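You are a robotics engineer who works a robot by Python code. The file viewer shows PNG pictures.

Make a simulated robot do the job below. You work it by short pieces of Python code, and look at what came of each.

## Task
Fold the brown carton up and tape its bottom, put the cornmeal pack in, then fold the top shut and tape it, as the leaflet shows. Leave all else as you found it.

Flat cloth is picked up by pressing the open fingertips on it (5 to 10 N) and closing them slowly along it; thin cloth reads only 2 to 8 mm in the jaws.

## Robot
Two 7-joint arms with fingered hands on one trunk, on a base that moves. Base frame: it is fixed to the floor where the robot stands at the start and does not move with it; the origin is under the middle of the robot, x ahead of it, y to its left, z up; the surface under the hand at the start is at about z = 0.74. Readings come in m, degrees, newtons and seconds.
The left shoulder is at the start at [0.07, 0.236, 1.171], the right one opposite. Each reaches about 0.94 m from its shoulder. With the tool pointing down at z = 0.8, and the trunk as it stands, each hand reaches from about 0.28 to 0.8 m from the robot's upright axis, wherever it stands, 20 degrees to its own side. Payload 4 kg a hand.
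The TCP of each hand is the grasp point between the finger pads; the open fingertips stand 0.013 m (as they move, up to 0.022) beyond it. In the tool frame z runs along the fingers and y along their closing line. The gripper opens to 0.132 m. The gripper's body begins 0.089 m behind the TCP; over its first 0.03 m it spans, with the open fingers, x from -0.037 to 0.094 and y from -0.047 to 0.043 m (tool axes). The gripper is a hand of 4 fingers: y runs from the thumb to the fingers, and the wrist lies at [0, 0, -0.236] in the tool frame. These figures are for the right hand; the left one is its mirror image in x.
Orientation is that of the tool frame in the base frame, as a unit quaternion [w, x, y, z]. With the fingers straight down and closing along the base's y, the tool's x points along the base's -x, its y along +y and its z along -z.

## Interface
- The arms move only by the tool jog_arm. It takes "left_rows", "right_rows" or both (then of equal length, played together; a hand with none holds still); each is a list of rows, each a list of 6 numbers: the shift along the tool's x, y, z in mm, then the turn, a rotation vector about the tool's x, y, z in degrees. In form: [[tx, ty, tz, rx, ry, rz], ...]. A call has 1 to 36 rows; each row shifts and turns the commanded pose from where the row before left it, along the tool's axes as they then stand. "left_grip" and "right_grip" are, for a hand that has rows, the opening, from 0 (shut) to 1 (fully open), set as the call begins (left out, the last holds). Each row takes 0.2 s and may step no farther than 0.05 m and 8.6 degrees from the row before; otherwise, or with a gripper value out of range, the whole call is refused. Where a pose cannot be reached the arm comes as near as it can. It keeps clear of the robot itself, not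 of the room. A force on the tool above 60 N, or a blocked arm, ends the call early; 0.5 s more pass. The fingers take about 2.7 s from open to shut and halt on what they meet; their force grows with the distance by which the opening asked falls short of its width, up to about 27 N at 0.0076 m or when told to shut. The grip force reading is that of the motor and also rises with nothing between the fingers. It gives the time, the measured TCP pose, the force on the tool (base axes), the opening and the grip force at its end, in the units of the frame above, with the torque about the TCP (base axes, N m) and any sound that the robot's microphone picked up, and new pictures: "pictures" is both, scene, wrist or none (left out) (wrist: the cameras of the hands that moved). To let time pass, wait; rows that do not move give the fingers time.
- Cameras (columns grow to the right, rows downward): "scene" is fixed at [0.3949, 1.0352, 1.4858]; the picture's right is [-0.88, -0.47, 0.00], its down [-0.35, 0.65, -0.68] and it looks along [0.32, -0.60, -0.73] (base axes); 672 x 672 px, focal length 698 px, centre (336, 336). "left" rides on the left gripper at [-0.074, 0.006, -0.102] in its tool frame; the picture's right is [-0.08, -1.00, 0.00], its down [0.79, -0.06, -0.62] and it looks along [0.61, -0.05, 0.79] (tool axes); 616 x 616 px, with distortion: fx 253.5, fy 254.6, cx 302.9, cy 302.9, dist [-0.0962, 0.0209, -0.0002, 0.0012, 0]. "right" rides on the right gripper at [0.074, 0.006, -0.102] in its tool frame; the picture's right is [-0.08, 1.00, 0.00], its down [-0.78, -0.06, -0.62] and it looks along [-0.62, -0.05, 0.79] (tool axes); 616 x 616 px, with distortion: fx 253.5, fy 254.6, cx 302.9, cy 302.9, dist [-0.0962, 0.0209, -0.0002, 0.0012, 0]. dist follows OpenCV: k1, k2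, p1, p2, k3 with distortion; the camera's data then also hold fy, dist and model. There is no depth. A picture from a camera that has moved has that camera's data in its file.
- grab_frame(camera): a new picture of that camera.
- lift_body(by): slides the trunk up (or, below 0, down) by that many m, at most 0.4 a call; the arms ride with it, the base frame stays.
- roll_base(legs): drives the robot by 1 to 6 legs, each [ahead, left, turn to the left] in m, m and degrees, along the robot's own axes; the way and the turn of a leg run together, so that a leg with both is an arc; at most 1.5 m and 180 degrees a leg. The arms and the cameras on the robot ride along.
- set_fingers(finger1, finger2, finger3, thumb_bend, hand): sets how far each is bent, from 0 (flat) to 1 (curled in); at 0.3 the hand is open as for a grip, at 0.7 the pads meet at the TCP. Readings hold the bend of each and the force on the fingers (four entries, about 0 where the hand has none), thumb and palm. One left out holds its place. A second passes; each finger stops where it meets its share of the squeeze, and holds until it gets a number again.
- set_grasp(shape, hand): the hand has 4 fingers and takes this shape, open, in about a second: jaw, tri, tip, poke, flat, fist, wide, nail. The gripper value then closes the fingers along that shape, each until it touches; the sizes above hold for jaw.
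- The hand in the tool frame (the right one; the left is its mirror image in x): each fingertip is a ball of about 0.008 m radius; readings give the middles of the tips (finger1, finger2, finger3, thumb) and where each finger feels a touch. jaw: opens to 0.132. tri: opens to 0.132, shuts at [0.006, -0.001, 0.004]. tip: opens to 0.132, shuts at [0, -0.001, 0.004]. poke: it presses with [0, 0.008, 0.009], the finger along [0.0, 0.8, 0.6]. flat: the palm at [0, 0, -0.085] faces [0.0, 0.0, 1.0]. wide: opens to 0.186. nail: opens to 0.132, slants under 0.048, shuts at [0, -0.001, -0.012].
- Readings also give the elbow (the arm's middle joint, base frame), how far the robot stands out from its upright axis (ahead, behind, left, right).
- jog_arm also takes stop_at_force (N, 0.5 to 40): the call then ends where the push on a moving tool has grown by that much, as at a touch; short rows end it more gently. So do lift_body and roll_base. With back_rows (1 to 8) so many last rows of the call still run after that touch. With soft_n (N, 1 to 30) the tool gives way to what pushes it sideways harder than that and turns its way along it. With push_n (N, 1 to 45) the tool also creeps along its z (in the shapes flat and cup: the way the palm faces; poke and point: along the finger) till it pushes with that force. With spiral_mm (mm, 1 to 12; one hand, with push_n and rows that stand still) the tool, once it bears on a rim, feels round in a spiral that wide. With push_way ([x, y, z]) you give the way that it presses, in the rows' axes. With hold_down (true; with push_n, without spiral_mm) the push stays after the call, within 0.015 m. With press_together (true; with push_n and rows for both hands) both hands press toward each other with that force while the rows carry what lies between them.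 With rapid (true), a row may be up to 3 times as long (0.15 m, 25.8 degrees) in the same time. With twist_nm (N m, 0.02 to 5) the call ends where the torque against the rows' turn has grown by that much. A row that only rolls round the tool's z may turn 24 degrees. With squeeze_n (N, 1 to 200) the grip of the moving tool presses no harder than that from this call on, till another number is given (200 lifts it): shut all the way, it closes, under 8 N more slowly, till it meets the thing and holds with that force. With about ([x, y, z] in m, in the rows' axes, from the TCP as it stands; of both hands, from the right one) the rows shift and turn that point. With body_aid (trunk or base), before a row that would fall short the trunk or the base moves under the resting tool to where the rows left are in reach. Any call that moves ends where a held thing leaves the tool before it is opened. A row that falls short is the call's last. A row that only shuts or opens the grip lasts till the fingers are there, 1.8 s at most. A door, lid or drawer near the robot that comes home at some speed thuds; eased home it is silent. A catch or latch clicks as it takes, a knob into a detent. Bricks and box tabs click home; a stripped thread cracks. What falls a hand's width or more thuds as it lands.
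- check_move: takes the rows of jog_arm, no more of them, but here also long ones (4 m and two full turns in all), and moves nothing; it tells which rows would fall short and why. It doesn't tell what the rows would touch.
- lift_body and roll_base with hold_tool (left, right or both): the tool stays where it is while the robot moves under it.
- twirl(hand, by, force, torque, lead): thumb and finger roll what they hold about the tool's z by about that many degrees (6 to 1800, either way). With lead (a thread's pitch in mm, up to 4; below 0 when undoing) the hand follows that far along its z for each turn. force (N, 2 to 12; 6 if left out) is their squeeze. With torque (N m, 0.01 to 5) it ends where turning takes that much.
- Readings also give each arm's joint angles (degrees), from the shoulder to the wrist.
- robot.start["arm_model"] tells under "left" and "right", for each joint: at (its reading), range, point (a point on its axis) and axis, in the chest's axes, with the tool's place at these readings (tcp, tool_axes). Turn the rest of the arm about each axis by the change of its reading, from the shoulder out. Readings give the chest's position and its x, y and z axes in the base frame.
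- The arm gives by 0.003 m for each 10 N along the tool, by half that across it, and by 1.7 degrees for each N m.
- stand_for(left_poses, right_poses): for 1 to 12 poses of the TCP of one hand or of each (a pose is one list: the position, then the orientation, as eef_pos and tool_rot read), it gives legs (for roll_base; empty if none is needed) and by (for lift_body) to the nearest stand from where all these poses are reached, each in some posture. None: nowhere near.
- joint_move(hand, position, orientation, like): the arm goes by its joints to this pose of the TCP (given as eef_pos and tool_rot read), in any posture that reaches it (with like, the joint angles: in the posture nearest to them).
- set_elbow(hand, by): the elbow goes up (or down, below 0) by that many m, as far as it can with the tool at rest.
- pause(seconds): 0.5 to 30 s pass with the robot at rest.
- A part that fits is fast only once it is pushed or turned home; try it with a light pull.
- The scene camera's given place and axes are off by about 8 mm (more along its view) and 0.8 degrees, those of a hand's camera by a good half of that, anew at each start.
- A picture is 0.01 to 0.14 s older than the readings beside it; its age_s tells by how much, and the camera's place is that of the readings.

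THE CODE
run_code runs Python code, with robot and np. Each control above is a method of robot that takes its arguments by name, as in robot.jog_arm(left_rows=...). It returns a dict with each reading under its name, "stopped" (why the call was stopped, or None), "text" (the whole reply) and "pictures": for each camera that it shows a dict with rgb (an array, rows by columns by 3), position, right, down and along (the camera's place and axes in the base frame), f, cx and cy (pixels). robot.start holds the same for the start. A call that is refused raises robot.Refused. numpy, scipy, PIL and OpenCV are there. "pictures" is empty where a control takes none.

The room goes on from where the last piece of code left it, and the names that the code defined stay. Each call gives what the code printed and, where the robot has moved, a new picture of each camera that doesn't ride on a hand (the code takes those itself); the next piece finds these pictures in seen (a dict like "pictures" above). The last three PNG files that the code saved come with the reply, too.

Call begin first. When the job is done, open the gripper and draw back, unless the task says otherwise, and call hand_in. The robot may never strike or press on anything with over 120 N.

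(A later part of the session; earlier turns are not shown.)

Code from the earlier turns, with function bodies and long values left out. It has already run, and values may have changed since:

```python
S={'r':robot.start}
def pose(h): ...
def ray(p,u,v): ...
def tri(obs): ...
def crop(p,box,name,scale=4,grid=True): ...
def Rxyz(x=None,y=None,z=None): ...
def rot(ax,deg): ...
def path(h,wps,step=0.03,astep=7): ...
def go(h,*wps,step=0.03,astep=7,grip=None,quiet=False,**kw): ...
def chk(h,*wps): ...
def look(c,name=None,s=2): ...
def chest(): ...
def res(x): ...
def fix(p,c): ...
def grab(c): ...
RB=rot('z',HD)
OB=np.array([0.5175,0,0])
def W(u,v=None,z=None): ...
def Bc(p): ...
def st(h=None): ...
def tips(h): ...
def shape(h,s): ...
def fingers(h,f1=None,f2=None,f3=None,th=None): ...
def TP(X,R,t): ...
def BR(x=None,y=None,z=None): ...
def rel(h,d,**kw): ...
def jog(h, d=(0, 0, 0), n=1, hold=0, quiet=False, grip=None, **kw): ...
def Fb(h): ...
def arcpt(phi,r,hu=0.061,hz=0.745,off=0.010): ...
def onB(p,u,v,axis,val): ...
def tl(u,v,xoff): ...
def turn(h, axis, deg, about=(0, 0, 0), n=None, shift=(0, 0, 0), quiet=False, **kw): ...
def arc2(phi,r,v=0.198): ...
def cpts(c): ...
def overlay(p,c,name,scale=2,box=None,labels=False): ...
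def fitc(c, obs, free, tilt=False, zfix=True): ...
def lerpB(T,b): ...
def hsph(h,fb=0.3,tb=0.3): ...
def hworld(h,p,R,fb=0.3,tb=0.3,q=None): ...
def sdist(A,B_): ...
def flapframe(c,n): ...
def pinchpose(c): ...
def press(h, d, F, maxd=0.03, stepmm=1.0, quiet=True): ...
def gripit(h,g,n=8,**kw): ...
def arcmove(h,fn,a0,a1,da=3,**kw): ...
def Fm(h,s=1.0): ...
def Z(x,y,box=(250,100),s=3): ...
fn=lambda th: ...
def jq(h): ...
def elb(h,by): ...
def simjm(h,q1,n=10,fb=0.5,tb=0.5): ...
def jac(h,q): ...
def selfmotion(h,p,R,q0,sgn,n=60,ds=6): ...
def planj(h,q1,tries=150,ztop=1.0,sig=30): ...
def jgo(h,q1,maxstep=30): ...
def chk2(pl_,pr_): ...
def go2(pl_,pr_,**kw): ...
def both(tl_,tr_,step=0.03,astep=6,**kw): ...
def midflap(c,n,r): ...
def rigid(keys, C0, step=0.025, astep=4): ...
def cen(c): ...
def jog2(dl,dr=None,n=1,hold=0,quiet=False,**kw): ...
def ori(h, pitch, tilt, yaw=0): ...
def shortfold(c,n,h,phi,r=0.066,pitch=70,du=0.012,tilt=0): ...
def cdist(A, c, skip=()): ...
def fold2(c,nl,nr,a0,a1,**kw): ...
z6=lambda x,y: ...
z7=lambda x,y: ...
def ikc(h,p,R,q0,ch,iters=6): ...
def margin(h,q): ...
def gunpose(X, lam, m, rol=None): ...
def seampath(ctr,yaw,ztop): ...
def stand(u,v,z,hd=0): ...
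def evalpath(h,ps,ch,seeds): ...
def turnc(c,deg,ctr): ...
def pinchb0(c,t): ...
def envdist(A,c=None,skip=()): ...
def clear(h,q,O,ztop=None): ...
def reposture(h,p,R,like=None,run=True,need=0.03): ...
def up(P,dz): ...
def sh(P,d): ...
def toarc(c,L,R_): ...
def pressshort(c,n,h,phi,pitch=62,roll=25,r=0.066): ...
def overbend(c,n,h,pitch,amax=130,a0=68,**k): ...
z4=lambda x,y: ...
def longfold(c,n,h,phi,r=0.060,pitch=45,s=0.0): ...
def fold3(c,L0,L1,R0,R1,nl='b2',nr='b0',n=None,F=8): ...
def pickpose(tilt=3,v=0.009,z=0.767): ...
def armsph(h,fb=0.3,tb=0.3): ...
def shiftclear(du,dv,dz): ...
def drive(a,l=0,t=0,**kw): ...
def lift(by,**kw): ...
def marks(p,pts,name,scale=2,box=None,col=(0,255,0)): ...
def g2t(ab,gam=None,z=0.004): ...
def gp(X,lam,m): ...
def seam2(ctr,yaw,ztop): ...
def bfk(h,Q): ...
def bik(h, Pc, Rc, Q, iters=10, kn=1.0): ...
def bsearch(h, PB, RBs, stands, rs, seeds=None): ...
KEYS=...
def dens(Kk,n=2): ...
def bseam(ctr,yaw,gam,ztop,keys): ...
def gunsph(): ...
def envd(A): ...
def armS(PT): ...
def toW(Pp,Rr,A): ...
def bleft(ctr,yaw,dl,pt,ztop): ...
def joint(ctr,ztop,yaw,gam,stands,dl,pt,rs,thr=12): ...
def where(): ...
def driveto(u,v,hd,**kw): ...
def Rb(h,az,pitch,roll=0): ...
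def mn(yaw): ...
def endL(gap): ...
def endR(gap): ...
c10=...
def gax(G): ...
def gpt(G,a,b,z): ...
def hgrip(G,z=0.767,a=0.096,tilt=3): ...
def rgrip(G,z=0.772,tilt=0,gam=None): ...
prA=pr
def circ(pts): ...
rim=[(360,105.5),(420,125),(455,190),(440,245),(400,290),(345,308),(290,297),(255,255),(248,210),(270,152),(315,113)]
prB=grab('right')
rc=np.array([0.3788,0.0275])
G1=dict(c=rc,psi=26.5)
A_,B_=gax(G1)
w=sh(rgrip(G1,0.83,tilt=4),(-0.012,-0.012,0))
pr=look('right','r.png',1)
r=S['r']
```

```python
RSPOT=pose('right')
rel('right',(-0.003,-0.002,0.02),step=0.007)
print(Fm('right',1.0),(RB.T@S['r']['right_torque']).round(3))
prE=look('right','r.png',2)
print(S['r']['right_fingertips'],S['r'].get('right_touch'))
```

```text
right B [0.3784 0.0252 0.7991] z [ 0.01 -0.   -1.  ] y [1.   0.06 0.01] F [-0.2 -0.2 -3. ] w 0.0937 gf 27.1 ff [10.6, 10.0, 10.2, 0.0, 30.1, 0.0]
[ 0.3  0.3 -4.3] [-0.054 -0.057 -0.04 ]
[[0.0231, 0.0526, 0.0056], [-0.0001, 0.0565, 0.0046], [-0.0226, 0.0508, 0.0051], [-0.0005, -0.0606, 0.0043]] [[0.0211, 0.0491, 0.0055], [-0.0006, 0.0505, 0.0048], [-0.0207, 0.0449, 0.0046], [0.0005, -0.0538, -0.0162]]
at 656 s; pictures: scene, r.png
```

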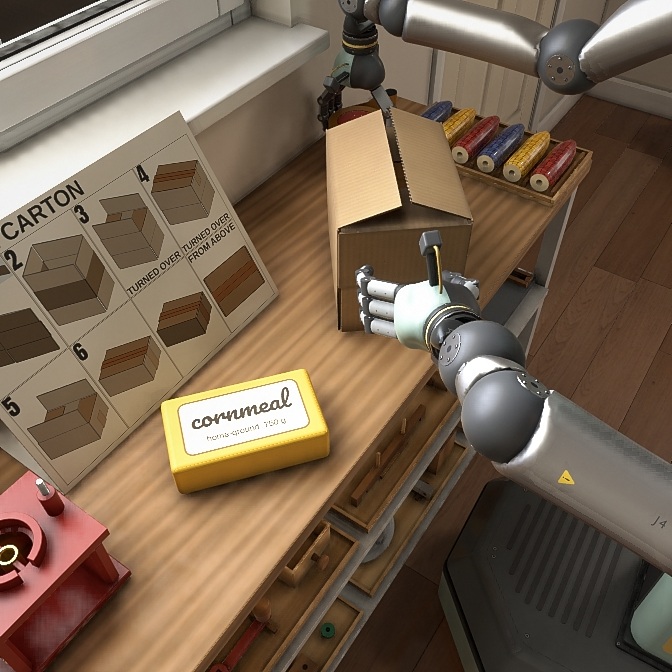

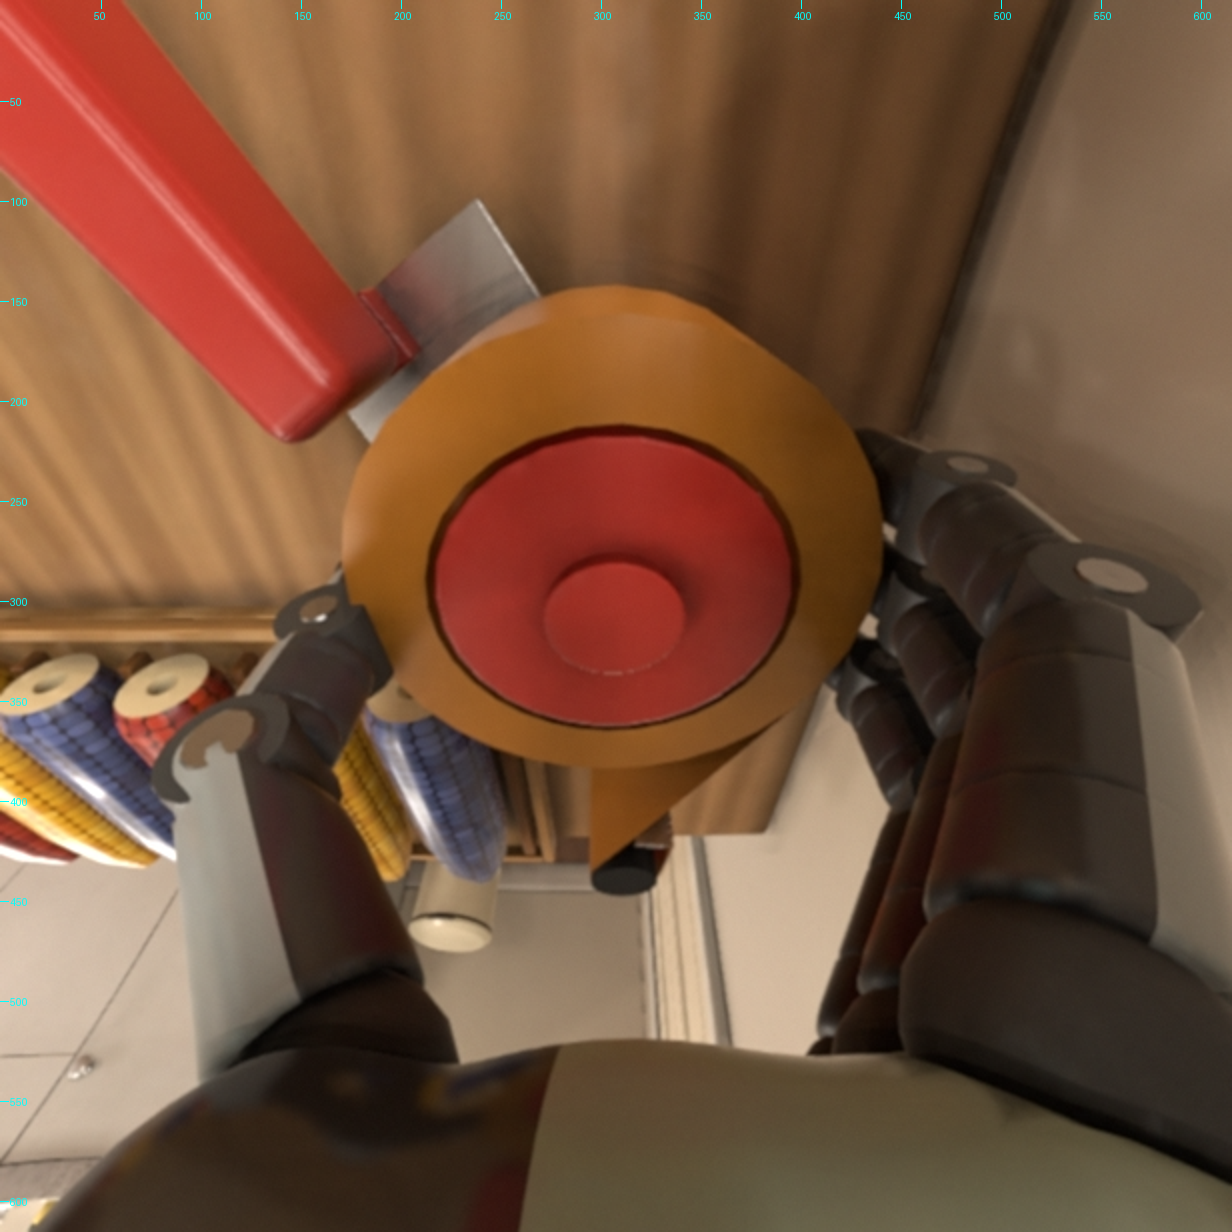

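```python
def intool(p,h,u,v,z):
    o,d=ray(p,u,v); P_,R_=pose(h); o=R_.T@(o-P_); d=R_.T@d; return o+d*(z-o[2])/d[2]
def measgun(p,rol_uv,hub_uv,zt=-0.0167):
    a=intool(p,'right',*rol_uv,zt); b=intool(p,'right',*hub_uv,zt-0.006); print('roller',a.round(4),'hub',b.round(4),'dist',np.linalg.norm((a-b)[:2]).round(4)); return a,b
a,b=measgun(prE,(311,439.5),(307,308))
print(intool(prE,'right',335,422,-0.016))
ROLT=np.array([a[0],a[1],0.0085]); HUBT=np.array([a[0]+0.1205,-0.002,0.0085])
ang=np.degrees(np.arctan2(HUBT[1]-ROLT[1],HUBT[0]-ROLT[0])); GAM=np.degrees(np.arctan2(0.0602,0.1045))-ang; print('GAM',GAM)
GROL=np.array([-0.1045,-0.0602]); GBL=np.array([-0.0936,-0.0343])
def gt(a,b,d=0): return g2t(np.array([a,b])-GROL,GAM,d)+ROLT
def GT(): return np.array([list(gt(*g[:3]))+[g[3]] for g in gunsph()])
def gp(X,lam,m): return gunpose(X,lam-GAM,m,ROLT)
def rsph(p,R,q=None):
    A=hworld('right',p,R,0.41,0.4,q); G=GT(); return np.vstack([A,np.c_[(p+G[:,:3]@R.T-OB)@RB,G[:,3]]])
def simpath(h,poses,ch=None,q0=None):
    c,C=ch or chest(); q=(jq(h) if q0 is None else np.array(q0,float))[None]; out=[]
    for p,R in poses:
        q,mg,_=bik(h,(C.T@(p-c))[None],(C.T@R)[None],q,8); out.append((q[0].copy(),mg[0]))
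    return out
m,n=mn(128.9); CC=np.array([0.1581,0.2771,0.9275])
p0,R0=pose('right')
w1=(W(0.345,-0.04,0.86),R0)
w2=(W(0.24,-0.10,0.97),RB@Rxyz(x=[0,np.cos(np.radians(45)),np.sin(np.radians(45))],z=[0,np.sin(np.radians(45)),-np.cos(np.radians(45))]))
w3=gp(CC-m*0.20-n*0.06+[0,0,-0.03],15,m)
w4=gp(CC-m*0.155+[0,0,-0.05],-15,m)
ps_=path('right',[w1,w2,w3,w4],0.05,14)
for (p_,R_),(q,mg) in zip(ps_,simpath('right',ps_)): print(Bc(p_).round(3),q.round(),round(mg),envdist(rsph(p_,R_,q),c10))
chk('right',w1,w2,w3,w4)
```

```text
roller [-0.1209 -0.0042 -0.0167] hub [ 0.0046  0.0012 -0.0227] dist 0.1256
[-0.0972  0.0128 -0.016 ]
GAM 28.88717289222309
[ 0.362 -0.008  0.83 ] [  43.    5.    6.   59.   -2. -102.   -6.] 13 (-0.003, 'tray', 61)
[ 0.345 -0.04   0.86 ] [  41.    7.    9.   67.   -2. -108.   -9.] 7 (0.027, 'tray', 62)
[ 0.319 -0.055  0.887] [  41.    5.   21.   73.    0. -115.  -19.] -7 (0.035, 'tray', 63)
[ 0.292 -0.07   0.915] [  43.    3.   33.   76.    1. -115.  -25.] -58 (0.043, 'tray', 63)
[ 0.266 -0.085  0.942] [  47.    3.   44.   78.    1. -115.  -29.] -115 (0.054, 'tray', 63)
[ 0.24 -0.1   0.97] [  52.    6.   54.   77.    1. -115.  -32.] -175 (0.067, 'tray', 63)
[ 0.242 -0.075  0.977] [  53.   -0.   63.   85.    1. -115.  -27.] -175 (0.067, 'tray', 63)
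[ 0.244 -0.049  0.985] [  55.   -7.   72.   92.    2. -115.  -23.] -167 (0.068, 'tray', 63)
[ 0.246 -0.024  0.992] [  58.  -14.   81.   99.    2. -115.  -20.] -150 (0.072, 'tray', 63)
[0.247 0.002 0.999] [  64.  -21.   93.  106.    1. -115.  -19.] -125 (0.082, 'tray', 63)
[0.249 0.027 1.007] [  77.  -23.  113.  113.   -7. -115.  -17.] -122 (0.087, 'w1', 61)
[0.251 0.053 1.014] [  92.  -23.  137.  117.  -17. -115.  -17.] -70 (0.063, 'w1', 63)
[0.269 0.063 0.996] [  92.  -23.  141.  113.  -23. -115.   -6.] -39 (0.048, 'w1', 63)
[0.286 0.073 0.979] [  91.  -23.  142.  108.  -23. -115.    4.] -16 (0.035, 'w1', 63)
[0.303 0.084 0.962] [  89.  -22.  143.  103.  -26. -114.   15.] 1 (0.023, 'w1', 63)
8 rows: right hand would fall short: row 2, 3, 4, 5, 6, 7, 8 (row 2: joint 6 at its end (1 is at the shoulder); short by 0.046 m and 13.0 degrees; another posture of the arm reaches the last pose; with body_aid the robot looks for a place from which the rows are in reach)
right fingertips at the last pose, as now bent (base frame): [[0.862, 0.005, 0.942], [0.854, 0.017, 0.924], [0.843, 0.034, 0.911], [0.809, 0.088, 1.005]]
at 656 s; pictures: scene
```

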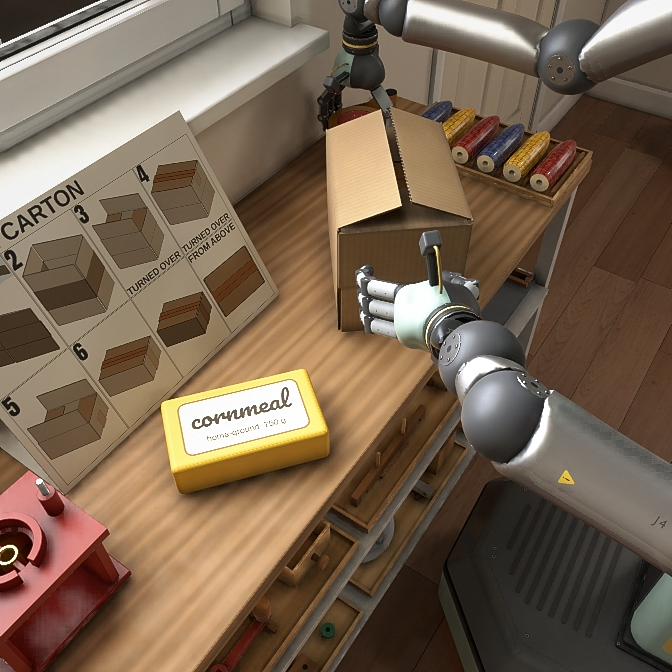

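```python
ROLT=np.array([-0.1197,-0.004,0.0085])
rel('right',(-0.002,-0.005,0.015),step=0.01,quiet=True)
go('right',(W(0.365,-0.02,0.83),R0),(W(0.345,-0.05,0.845),R0),step=0.015)
lift(0.155)
driveto(-0.405,0.275,4)
st(); print(jq('right'),jq('left'))
Rf=RB@rot('z',5)@Rxyz(x=[0,1,0],z=[1,0,0])
w2=(W(0.32,-0.10,0.98),RB@rot('z',5)@Rxyz(x=[0,1,0],z=[np.cos(np.radians(15)),0,-np.sin(np.radians(15))]))
w25=(W(0.30,-0.06,1.0),gp(CC,60,mn(110)[0])[1])
ps_=path('right',[w2,w25,w3,w4],0.05,14)
for (p_,R_),(q,mg) in zip(ps_,simpath('right',ps_)): print(Bc(p_).round(3),q.round(),round(mg),envdist(rsph(p_,R_,q),c10))
chk('right',w2,w25,w3,w4)
```

```text
right B [ 0.3449 -0.0507  0.8438] z [ 0.01 -0.01 -1.  ] y [1.   0.06 0.01] F [ 0.5 -0.  -3.5] w 0.0936 gf 27.1 ff [10.7, 9.9, 10.3, 0.0, 30.0, 0.0]
chest [-0.3351  0.2728  1.4059]
base at [-0.337  0.273] hd 3.1 chest z 1.4059
base [-0.4046  0.2781  0.    ] -2.5
base at [-0.405  0.278] hd 4.1 chest z 1.4073
left B [-0.0397  0.4542  1.0619] z [ 0.67 -0.61 -0.42] y [0.68 0.74 0.  ] F [-0.7 -0.4  0. ] w 0.0792 gf 0.2 ff [0.1, 0.1, 0.1, 0.1, 0.0, 0.0]
right B [ 0.283  -0.0365  0.9984] z [ 0.01 -0.01 -1.  ] y [1.   0.08 0.01] F [-0.3 -0.  -4.3] w 0.0936 gf 27.5 ff [10.9, 9.7, 10.4, 0.0, 30.1, 0.0]
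[  40.3    7.5    9.7   65.7   -3.5 -105.9   -9.3] [-37.   24.6  18.4 138.8 -53.5 -11.  122.8]
[ 0.289 -0.047  0.995] [ 33.   5.  15.  76.  -4. -97. -13.] 18 (0.034, 'w1', 56)
[ 0.295 -0.058  0.992] [ 27.   1.  22.  85.  -6. -87. -17.] 24 (0.04, 'w0', 56)
[ 0.302 -0.068  0.989] [ 23.  -5.  32.  89. -15. -74. -18.] 18 (0.059, 'w0', 56)
[ 0.308 -0.079  0.986] [ 19.  -5.  38.  89. -30. -58. -11.] 18 (0.082, 'w1', 56)
[ 0.314 -0.089  0.983] [ 14.  -1.  37.  86. -35. -38.  -5.] 22 (0.098, 'tray', 55)
[ 0.32 -0.1   0.98] [ 11.   3.  34.  79. -34. -17.  -3.] 26 (0.087, 'tray', 55)
[ 0.316 -0.092  0.984] [ 10.   6.  33.  78. -39. -13.  11.] 29 (0.101, 'wall', 63)
[ 0.312 -0.084  0.988] [  9.   8.  32.  76. -42.  -9.  25.] 31 (0.087, 'b1', 56)
[ 0.308 -0.076  0.992] [  9.  10.  31.  74. -44.  -3.  37.] 33 (0.078, 'b0', 56)
[ 0.304 -0.068  0.996] [  8.  12.  29.  72. -45.   4.  48.] 35 (0.089, 'b0', 56)
[ 0.3  -0.06  1.  ] [  8.  13.  27.  70. -46.  10.  59.] 36 (0.097, 'tray', 63)
[ 0.288 -0.032  1.003] [  6.  14.  25.  73. -47.   9.  73.] 37 (0.091, 'tray', 63)
[ 0.276 -0.004  1.007] [  5.  15.  21.  76. -48.  10.  87.] 36 (0.09, 'tray', 64)
[0.263 0.024 1.01 ] [  4.  17.  18.  77. -49.  12. 100.] 35 (0.099, 'b0', 62)
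[0.251 0.053 1.014] [  3.  19.  14.  78. -50.  16. 112.] 34 (0.064, 'w1', 63)
[0.269 0.063 0.996] [  7.  19.  10.  72. -48.  18. 120.] 36 (0.049, 'w1', 63)
[0.286 0.073 0.979] [ 11.  19.   7.  64. -47.  20. 127.] 37 (0.036, 'w1', 63)
[0.303 0.084 0.962] [ 16.  18.   4.  55. -47.  23. 133.] 37 (0.024, 'w1', 63)
10 rows: every row is in reach
right fingertips at the last pose, as now bent (base frame): [[0.861, 0.005, 0.942], [0.854, 0.017, 0.923], [0.843, 0.034, 0.911], [0.808, 0.088, 1.005]]
at 663 s; pictures: scene
```

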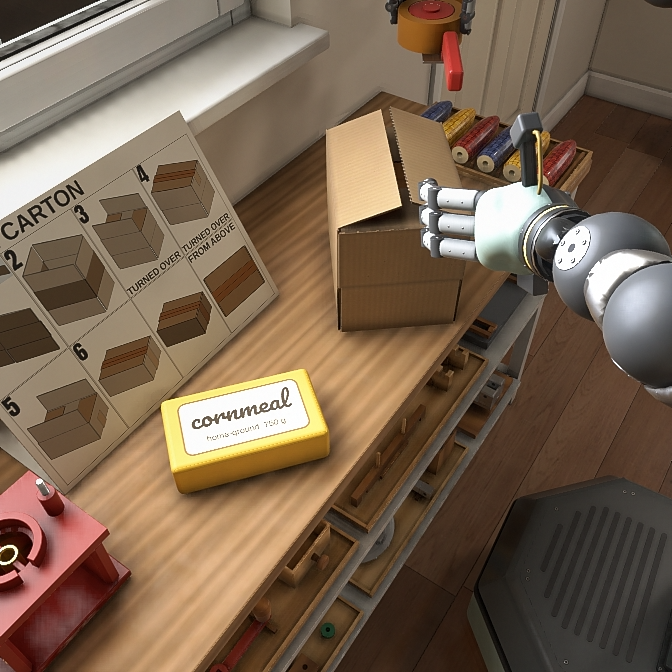

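```python
go('right',w2,w25,step=0.025,astep=6)
go('right',w3,step=0.025,astep=6); print(jq('right'))
def SP(s,dz,lam,dn=0): return gp(CC+m*s+n*dn+[0,0,dz],lam,m)
chk('right',SP(-0.155,-0.05,-15),*[SP(*k) for k in KEYS])
prF=look('right','r.png',2)
```

```text
right B [ 0.3004 -0.0601  1.001 ] z [0.94 0.34 0.  ] y [ 0.29 -0.8   0.52] F [-0.4  0.7 -3.3] w 0.0926 gf 27.0 ff [10.7, 10.0, 11.0, 0.1, 32.1, 0.0]
right B [0.2507 0.0534 1.0132] z [0.78 0.62 0.  ] y [ 0.61 -0.76 -0.24] F [ 0.9  0.  -3.8] w 0.0926 gf 27.0 ff [11.1, 10.3, 12.0, 0.1, 30.5, 0.1]
[ 12.6   1.7  42.5  72.3 -75.8  -5.1  95.3]
15 rows: every row is in reach
right fingertips at the last pose, as now bent (base frame): [[0.666, 0.311, 1.011], [0.667, 0.31, 0.988], [0.662, 0.317, 0.965], [0.603, 0.408, 0.996]]
at 671 s; pictures: scene, r.png
```

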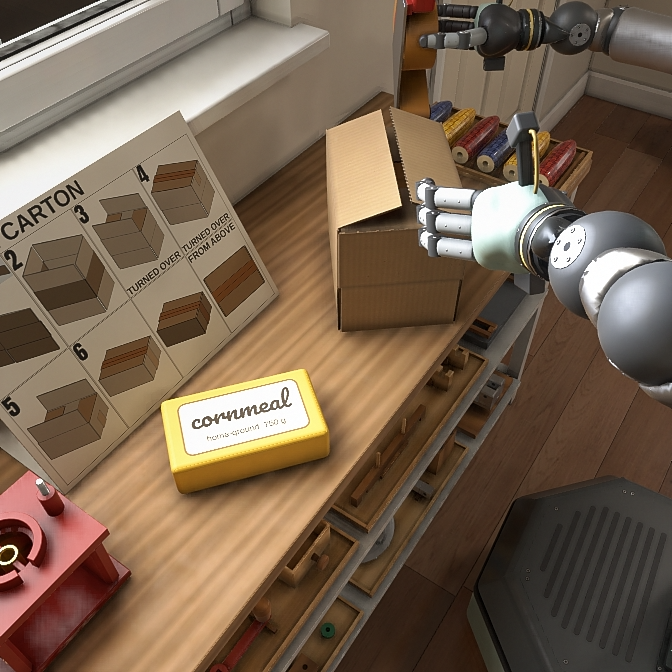

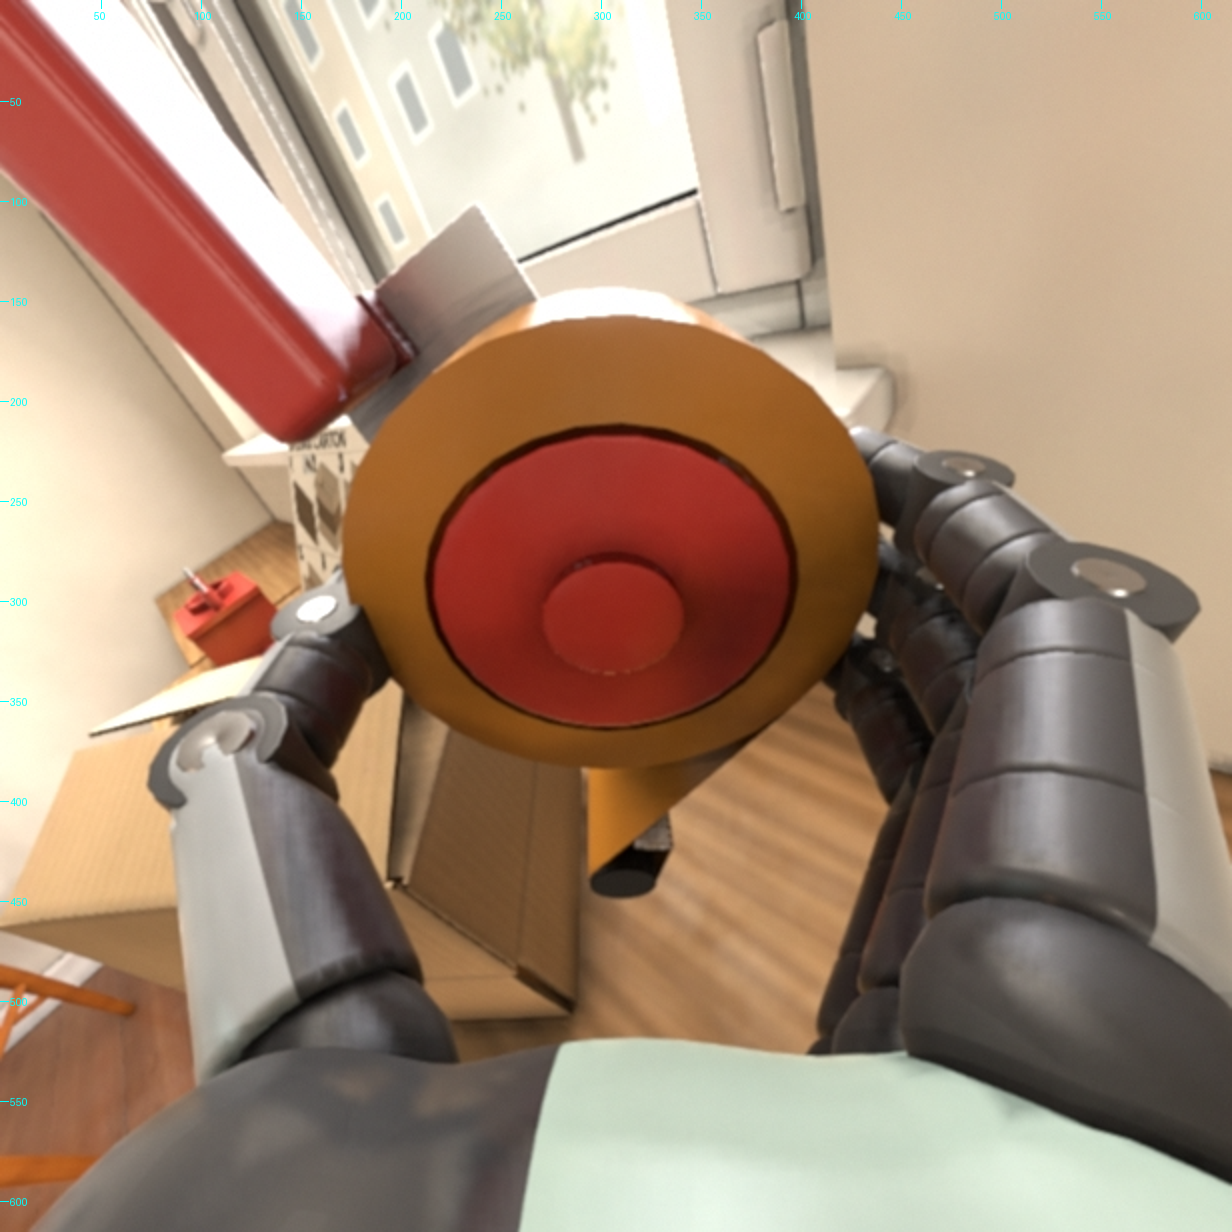

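```python
gripit('left',0.27,n=4); TL=np.array(S['r']['left_fingertips']); print(TL)
def levelroll(az,pitch,ta,tb):
    from scipy.optimize import brentq
    return brentq(lambda r:(Rb('left',az,pitch,r)@(ta-tb))[2],-60,60)
AZ=128.9-180-8
roll=levelroll(AZ,48,TL[2],TL[3]); RL1=Rb('left',AZ,48,roll); print(roll,(RB.T@RL1@(TL[2]-TL[3]))@np.c_[m,n])
def L1(dz,s=0.07,dn=0): return TP(CC+m*s+n*dn+[0,0,0.008+dz],RL1,(TL[2]+TL[3])/2)
ps_=path('left',[L1(0.06)],0.04,12)
for (p_,R_),(q,mg) in zip(ps_,simpath('left',ps_)): print(Bc(p_).round(3),q.round(),round(mg),envdist(hworld('left',p_,R_,0.6,0.6,q),c10))
cl=dict(c10,b0=90,b2=90); A=hworld('left',*L1(0),0.585,0.585); print('low points',np.sort(A[:,2]-A[:,3]-0.9275)[:8].round(4))
r=chk('left',L1(0.06),L1(0))
if 'every row' in r['text']:
    go('left',L1(0.06)); print(jq('left'))
pl=grab('left'); overlay(pl,c10,'l.png',2)
```

```text
left B [-0.0378  0.4537  1.0617] z [ 0.67 -0.61 -0.42] y [ 0.68  0.74 -0.  ] F [0.1 0.3 0.4] w 0.0364 gf 0.1 ff [0.0, 0.1, 0.0, 0.0, 0.1, 0.1]
[[-0.023   0.0263  0.0049]
 [ 0.0004  0.0258  0.0049]
 [ 0.0232  0.0254  0.005 ]
 [-0.0001 -0.0263  0.0029]]
26.61712512228422 [-0.011   0.0557]
[-0.013  0.432  1.052] [-28.  33.   8. 136. -51. -16. 124.] 8 (0.127, 'b0', 18)
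[0.012 0.411 1.043] [-16.  39.  -4. 132. -50. -20. 124.] 12 (0.095, 'b0', 18)
[0.037 0.389 1.034] [ -3.  42. -16. 128. -51. -23. 125.] 16 (0.066, 'b0', 18)
[0.063 0.368 1.024] [ 11.  42. -28. 122. -53. -25. 126.] 22 (0.044, 'b0', 18)
[0.088 0.346 1.015] [ 24.  40. -38. 116. -56. -26. 125.] 28 (0.036, 'b2', 18)
[0.113 0.325 1.005] [ 35.  36. -48. 108. -58. -26. 124.] 26 (0.027, 'b0', 27)
low points [-0.0017  0.0006  0.0015  0.0046  0.0051  0.0077  0.0095  0.0129]
3 rows: every row is in reach
left fingertips at the last pose, as now bent (base frame): [[0.69, 0.291, 0.962], [0.693, 0.309, 0.949], [0.696, 0.327, 0.935], [0.642, 0.307, 0.934]]
left B [0.1126 0.325  1.0053] z [ 0.35 -0.57 -0.75] y [0.94 0.17 0.3 ] F [-0.2 -0.5  0. ] w 0.0363 gf 0.0 ff [0.1, 0.0, 0.1, 0.0, 0.0, 0.1]
[ 24.3  26.6 -30.5 107.5 -70.7 -34.2 118.1]
at 676 s; pictures: scene, l.png
```

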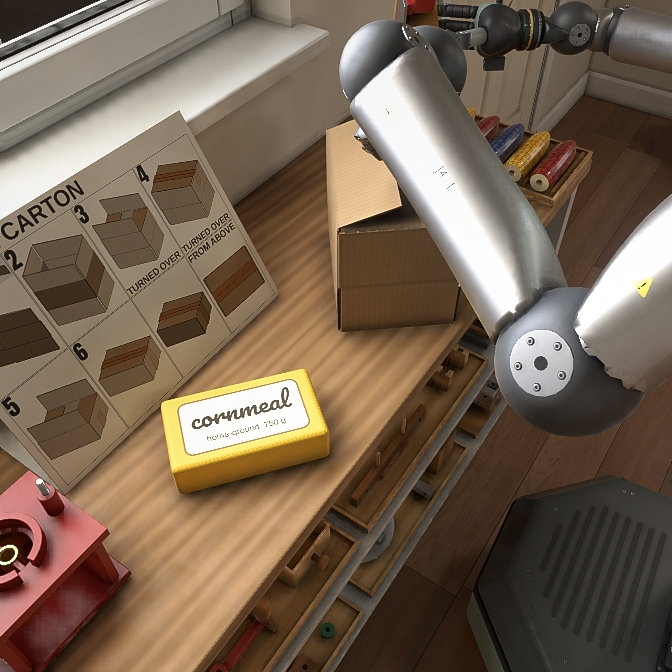

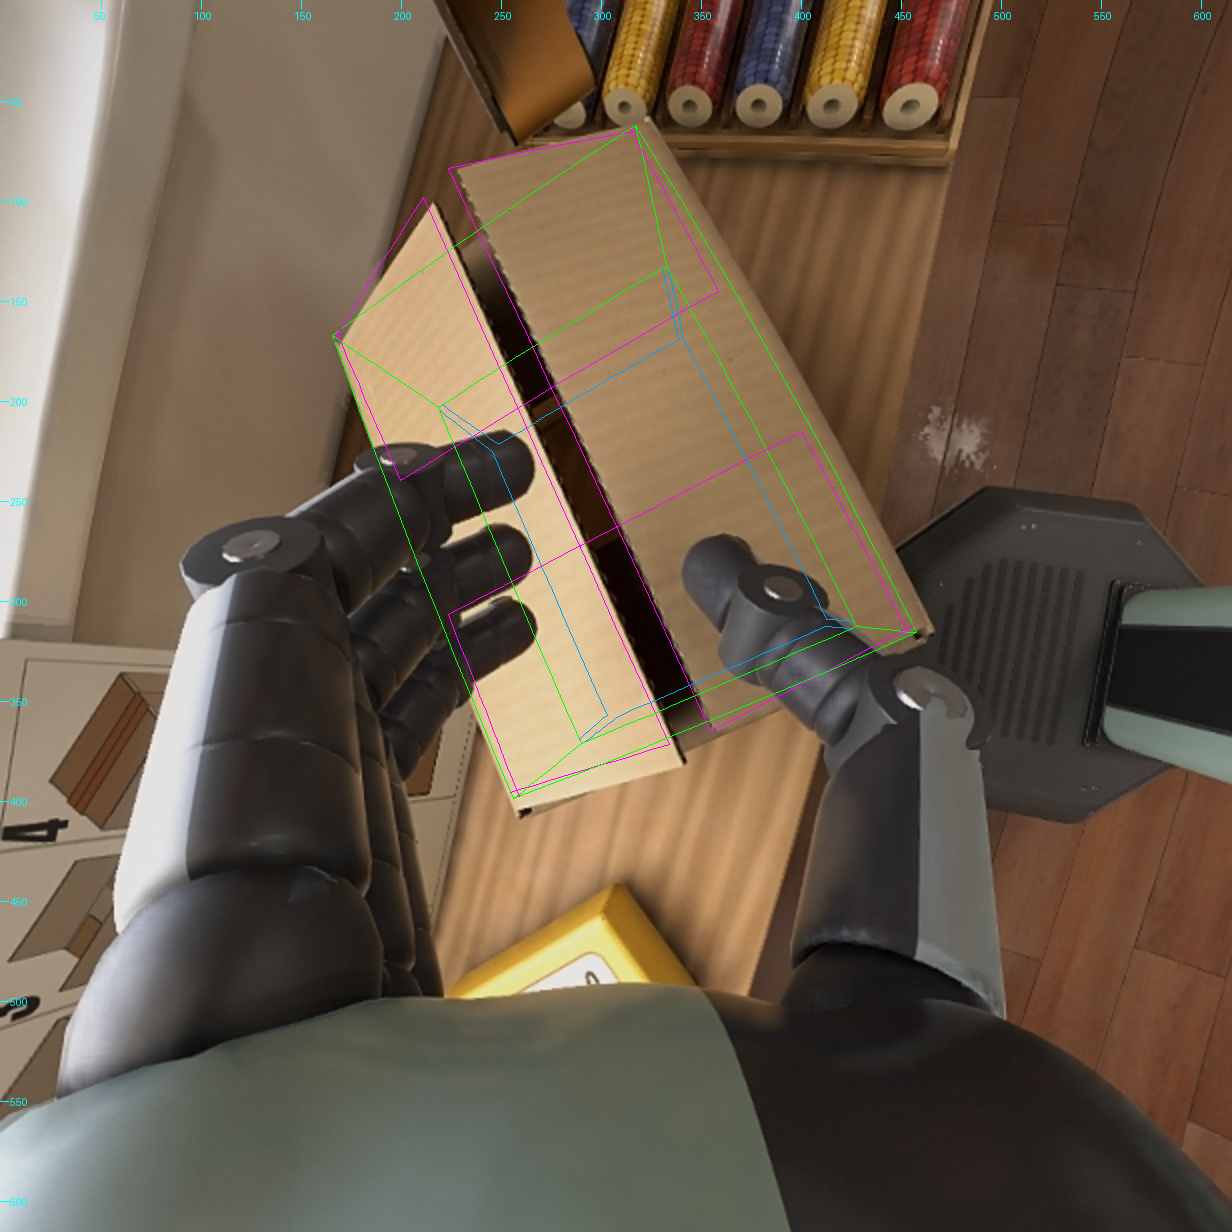

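```python
plT=pl; ps=grab('scene')
crop(plT,(150,40,350,200),'a.png',6); crop(plT,(240,290,490,420),'b.png',5); crop(prF,(170,420,310,520),'c.png',8)
```

```text
at 676 s; pictures: a.png, b.png, c.png
```

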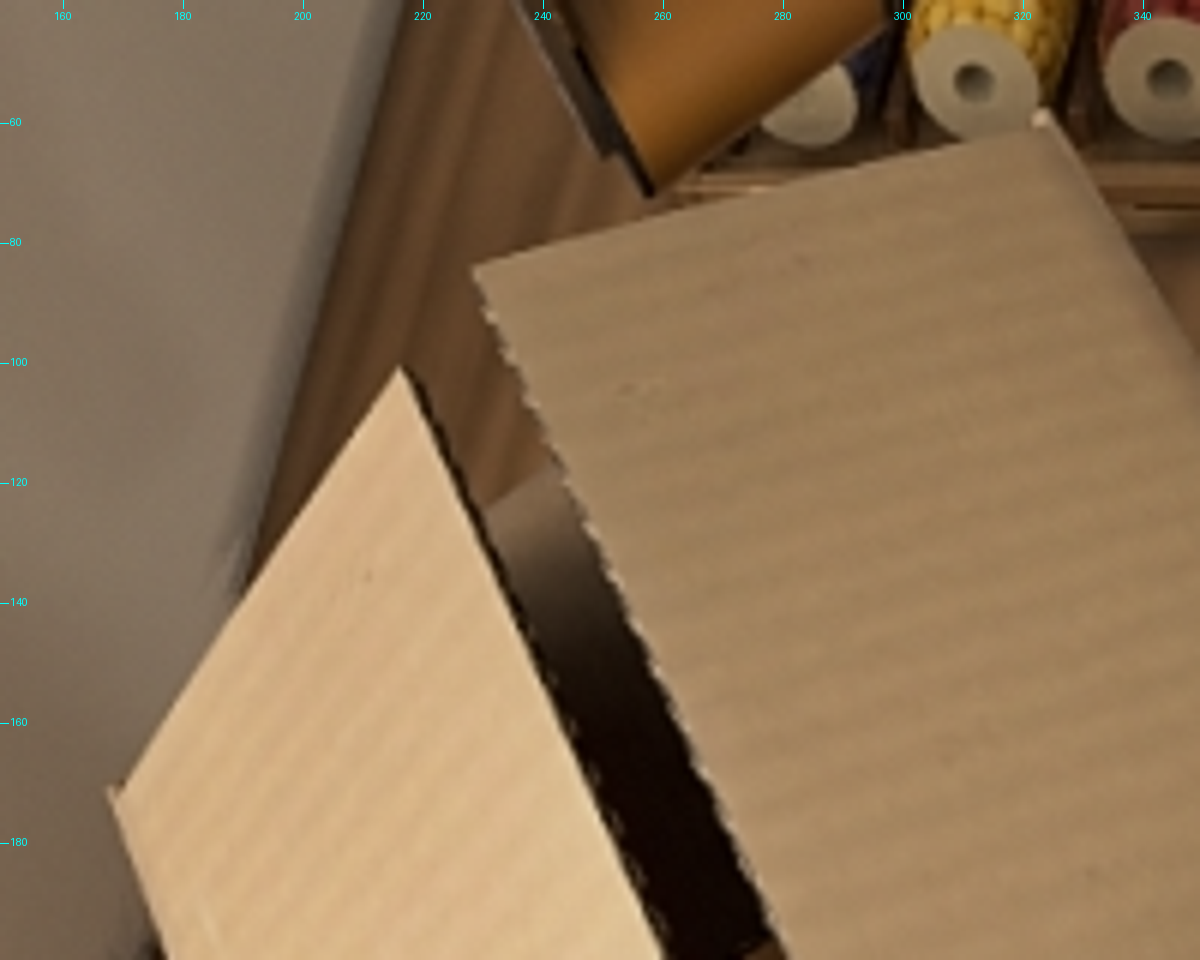

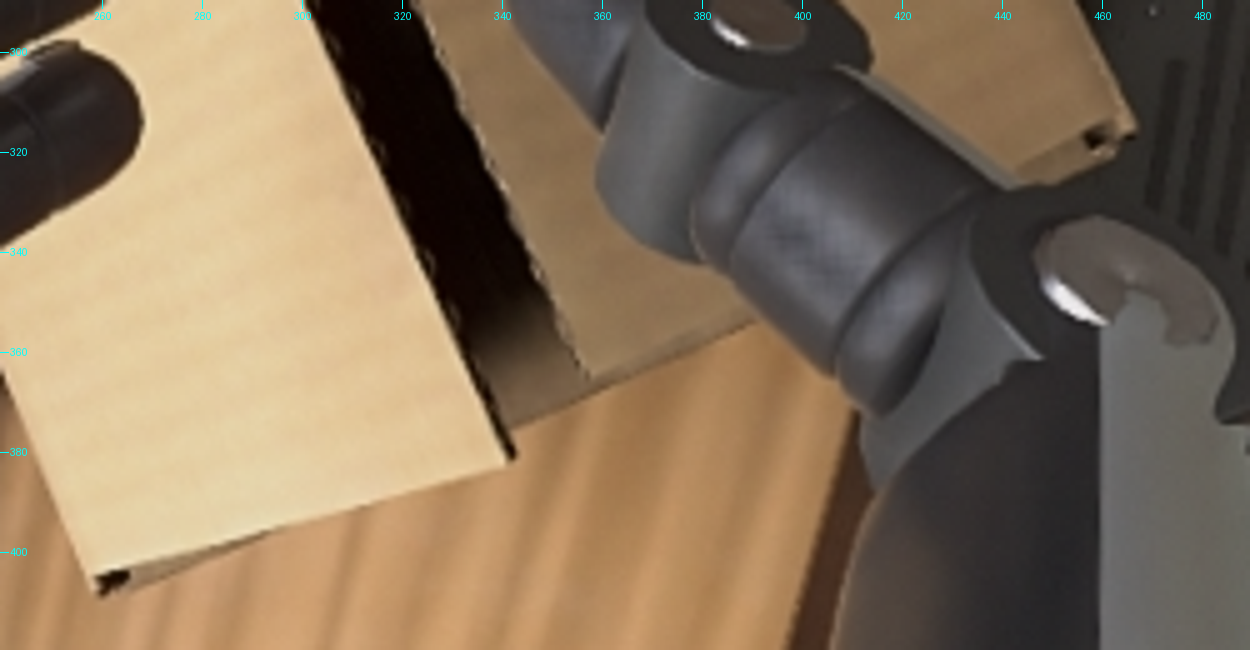

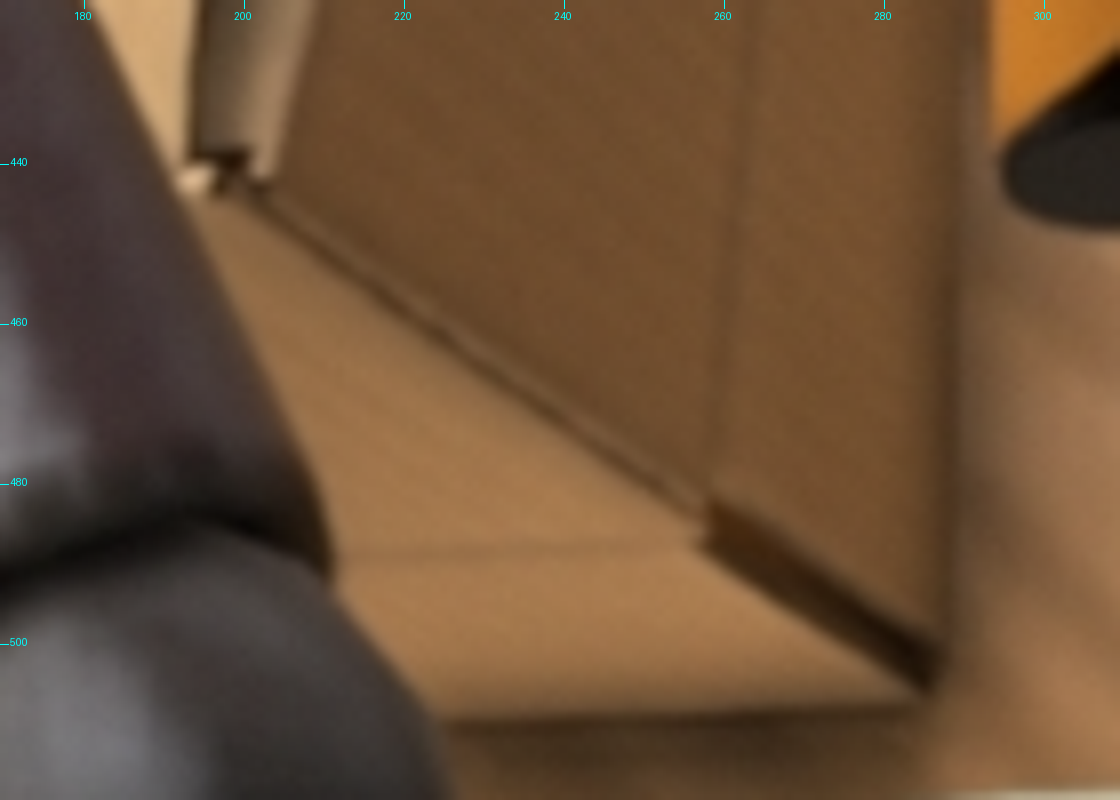

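```python
Cn=np.array([onB(plT,*uv,2,0.926) for uv in [(467,318),(324,57.5),(167,171),(259,410)]]); print(Cn.round(4))
x,e=tri([(plT,324,57.5),(prF,199,444)]); print(Bc(x),e)
x,e=tri([(plT,259,410),(ps,337.5,230.5)]); print(Bc(x),e)
print(onB(prF,258,486,2,0.826),onB(prF,287,507,2,0.740))
ctr=Cn.mean(0); d=Cn[0]+Cn[3]-Cn[1]-Cn[2]; print(ctr,np.degrees(np.arctan2(d[1],d[0])),np.linalg.norm(d)/2,np.linalg.norm(Cn[3]+Cn[2]-Cn[0]-Cn[1])/2)
e=Cn[3]+Cn[2]-Cn[0]-Cn[1]; print('width dir',np.degrees(np.arctan2(e[1],e[0])))
CC=np.array([ctr[0],ctr[1],0.9275]); YAW=np.degrees(np.arctan2(d[1],d[0])); m,n=mn(YAW)
go('left',L1(0.035),step=0.01)
for dz in (0.022,0.014,0.008,0.004,0.001):
    go('left',L1(dz),step=0.005,stop_at_force=25,quiet=True); print(dz,(Bc(tips('left')[3]) if False else ''),Bc(pose('left')[0]).round(4),Fb('left').round(1),S['r']['left_finger forces'])
pl=look('left','l.png',2)
```

```text
[[0.0087 0.3169 0.926 ]
 [0.1626 0.1237 0.926 ]
 [0.2996 0.2402 0.926 ]
 [0.1453 0.434  0.926 ]]
[0.1642 0.1237 0.9258] [0.0015, 0.0015]
[0.1445 0.4314 0.9316] [0.0011, 0.0011]
[0.1658 0.1262 0.826 ] [0.1644 0.1296 0.74  ]
[0.154  0.2787 0.926 ] 128.52742066290577 0.24735450207791437 0.17983049757247593
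width dir 40.482893239077086
left B [0.1084 0.3263 0.9812] z [ 0.34 -0.57 -0.75] y [0.94 0.17 0.3 ] F [ 0.2 -0.4 -0.1] w 0.0363 gf 0.0 ff [0.0, 0.0, 0.0, 0.1, 0.1, 0.1]
0.022  [0.1094 0.3265 0.9677] [0.5 0.3 3.1] [0.0, 0.0, 1.1, 0.1, 1.6, 0.0]
0.014  [0.1089 0.3269 0.9593] [-0.4 -0.4  4.5] [0.0, 0.1, 1.9, 0.0, 2.3, 0.0]
0.008  [0.1101 0.326  0.9546] [ 0.5 -0.8  5.6] [0.0, 0.1, 2.5, 0.1, 3.0, 0.1]
0.004  [0.1094 0.3271 0.9517] [1.1 0.5 9.1] [0.1, 0.1, 2.9, 0.0, 5.7, 0.0]
  off by 0.0049 0.5
0.001  [0.1084 0.3267 0.9513] [-1.4  0.7 18.8] [0.0, 0.1, 3.0, 0.1, 16.0, 0.1]
at 682 s; pictures: scene, l.png
```

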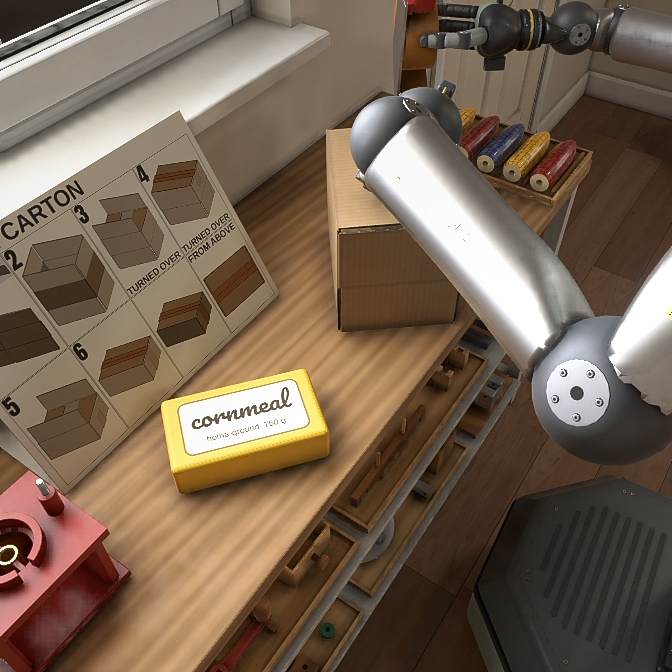

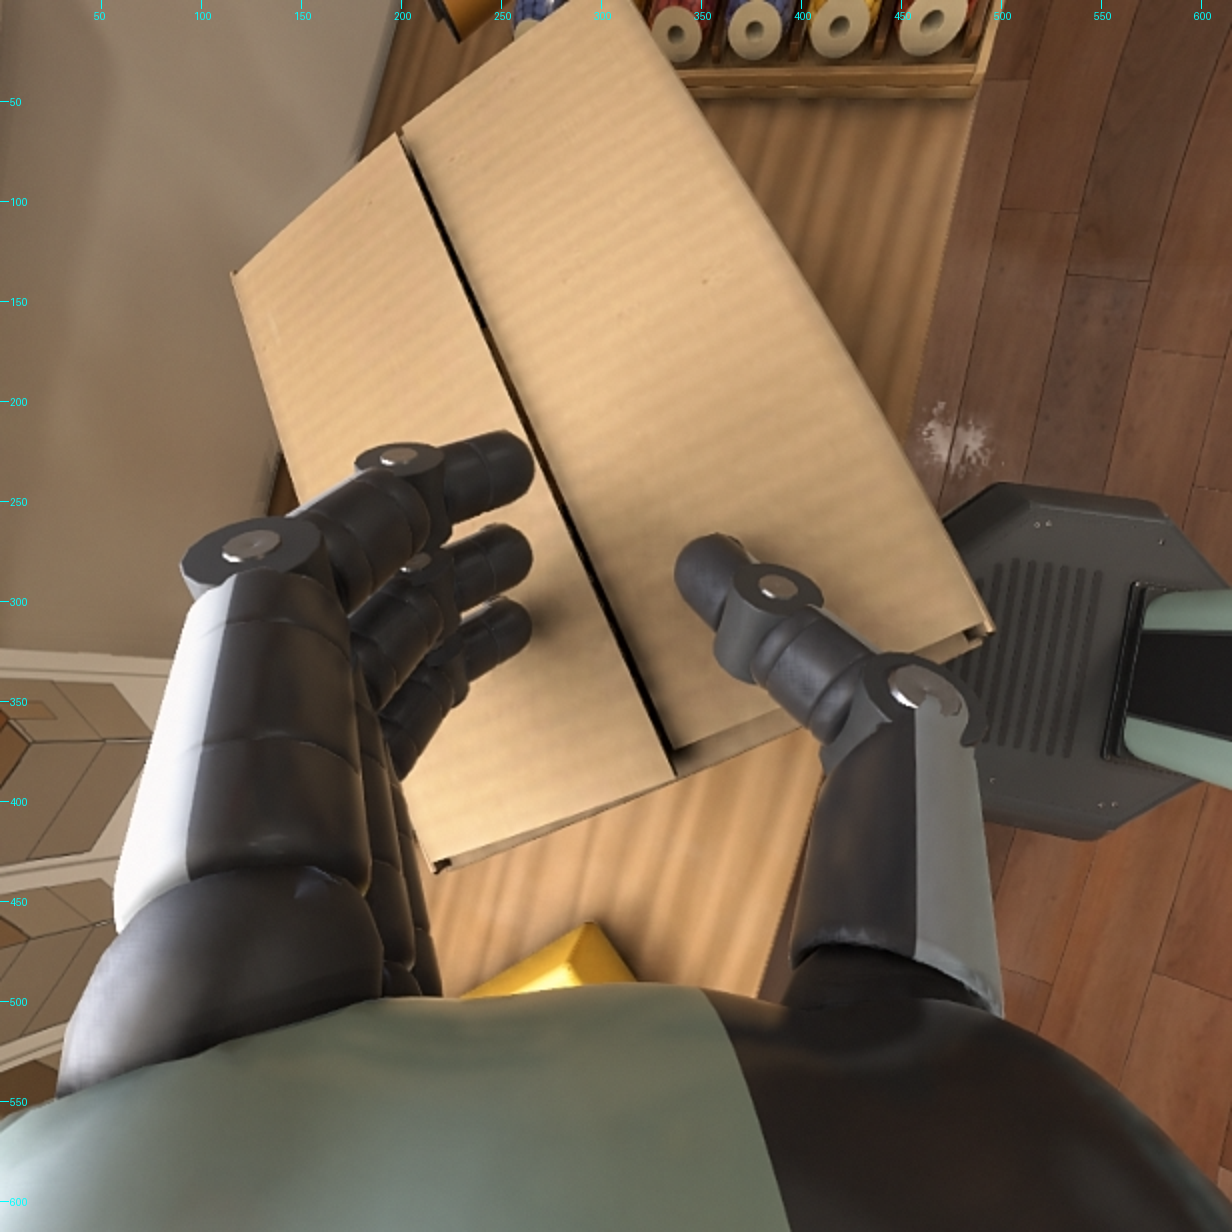

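```python
print(S['r']['left_fingertips'],S['r'].get('left_touch')); p_,R_=pose('left')
print([Bc(p_+R_@np.array(t)).round(4) for t in S['r']['left_fingertips']])
mid=(TL[2]+TL[3])/2
jog('left',(0,0,0.0055),n=2,hold=1)
turn('left',m,3.0*np.sign(np.cross(m,n)[2]*-1),about=mid,n=2)
p_,R_=pose('left'); print([Bc(p_+R_@np.array(t)).round(4) for t in S['r']['left_fingertips']])
sg=np.sign(np.cross(-n,m)[2])   # the thumb (at -n) shall go toward +m
turn('left','z',5*sg,about=mid,n=3)
for i in range(4):
    jog('left',(0,0,-0.0015),hold=2,quiet=True); print(Bc(pose('left')[0]).round(4),Fb('left').round(1),S['r']['left_finger forces'])
    if Fb('left')[2]>14: break
pl=look('left','l.png',2)
```

```text
[[-0.023, 0.0263, 0.0049], [0.0004, 0.0258, 0.0049], [0.0221, 0.0267, 0.0046], [0.0002, -0.0264, 0.0025]] [None, None, [0.029, 0.0263, 0.015], [0.0064, -0.0292, 0.014]]
[array([0.1339, 0.3103, 0.9694]), array([0.1343, 0.3288, 0.9551]), array([0.1359, 0.3464, 0.9425]), array([0.0845, 0.3207, 0.9415])]
left B [0.1094 0.3257 0.9518] z [ 0.35 -0.57 -0.74] y [0.94 0.18 0.3 ] F [1.2 1.3 8.9] w 0.036 gf 0.0 ff [0.0, 0.1, 2.0, 0.0, 6.9, 0.1]
left B [0.1094 0.3256 0.9516] z [ 0.32 -0.6  -0.73] y [0.95 0.19 0.26] F [1.5 0.4 6.9] w 0.036 gf 0.0 ff [0.1, 0.0, 2.3, 0.0, 5.0, 0.1]
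[array([0.1355, 0.3097, 0.9693]), array([0.1354, 0.3278, 0.9545]), array([0.1349, 0.3452, 0.9395]), array([0.0832, 0.3174, 0.9412])]
left B [0.108  0.3274 0.9506] z [ 0.27 -0.62 -0.73] y [0.96 0.11 0.26] F [ 0.5 -0.6  5.3] w 0.035 gf 5.8 ff [0.1, 0.0, 3.2, 0.2, 2.0, 0.0]
[0.1093 0.3264 0.9505] [0.7 0.2 7.7] [0.0, 0.1, 4.1, 0.0, 2.9, 0.1]
[0.1092 0.3265 0.9503] [ 0.4  0.4 10.3] [0.0, 0.0, 8.3, 0.0, 2.4, 0.1]
[0.109  0.3266 0.9503] [ 0.8  0.1 12.6] [0.0, 0.0, 9.4, 0.1, 3.0, 0.0]
[0.1094 0.3268 0.9501] [-1.4 -0.3 14.3] [0.0, 0.0, 11.5, 0.0, 2.9, 0.1]
at 688 s; pictures: scene, l.png
```

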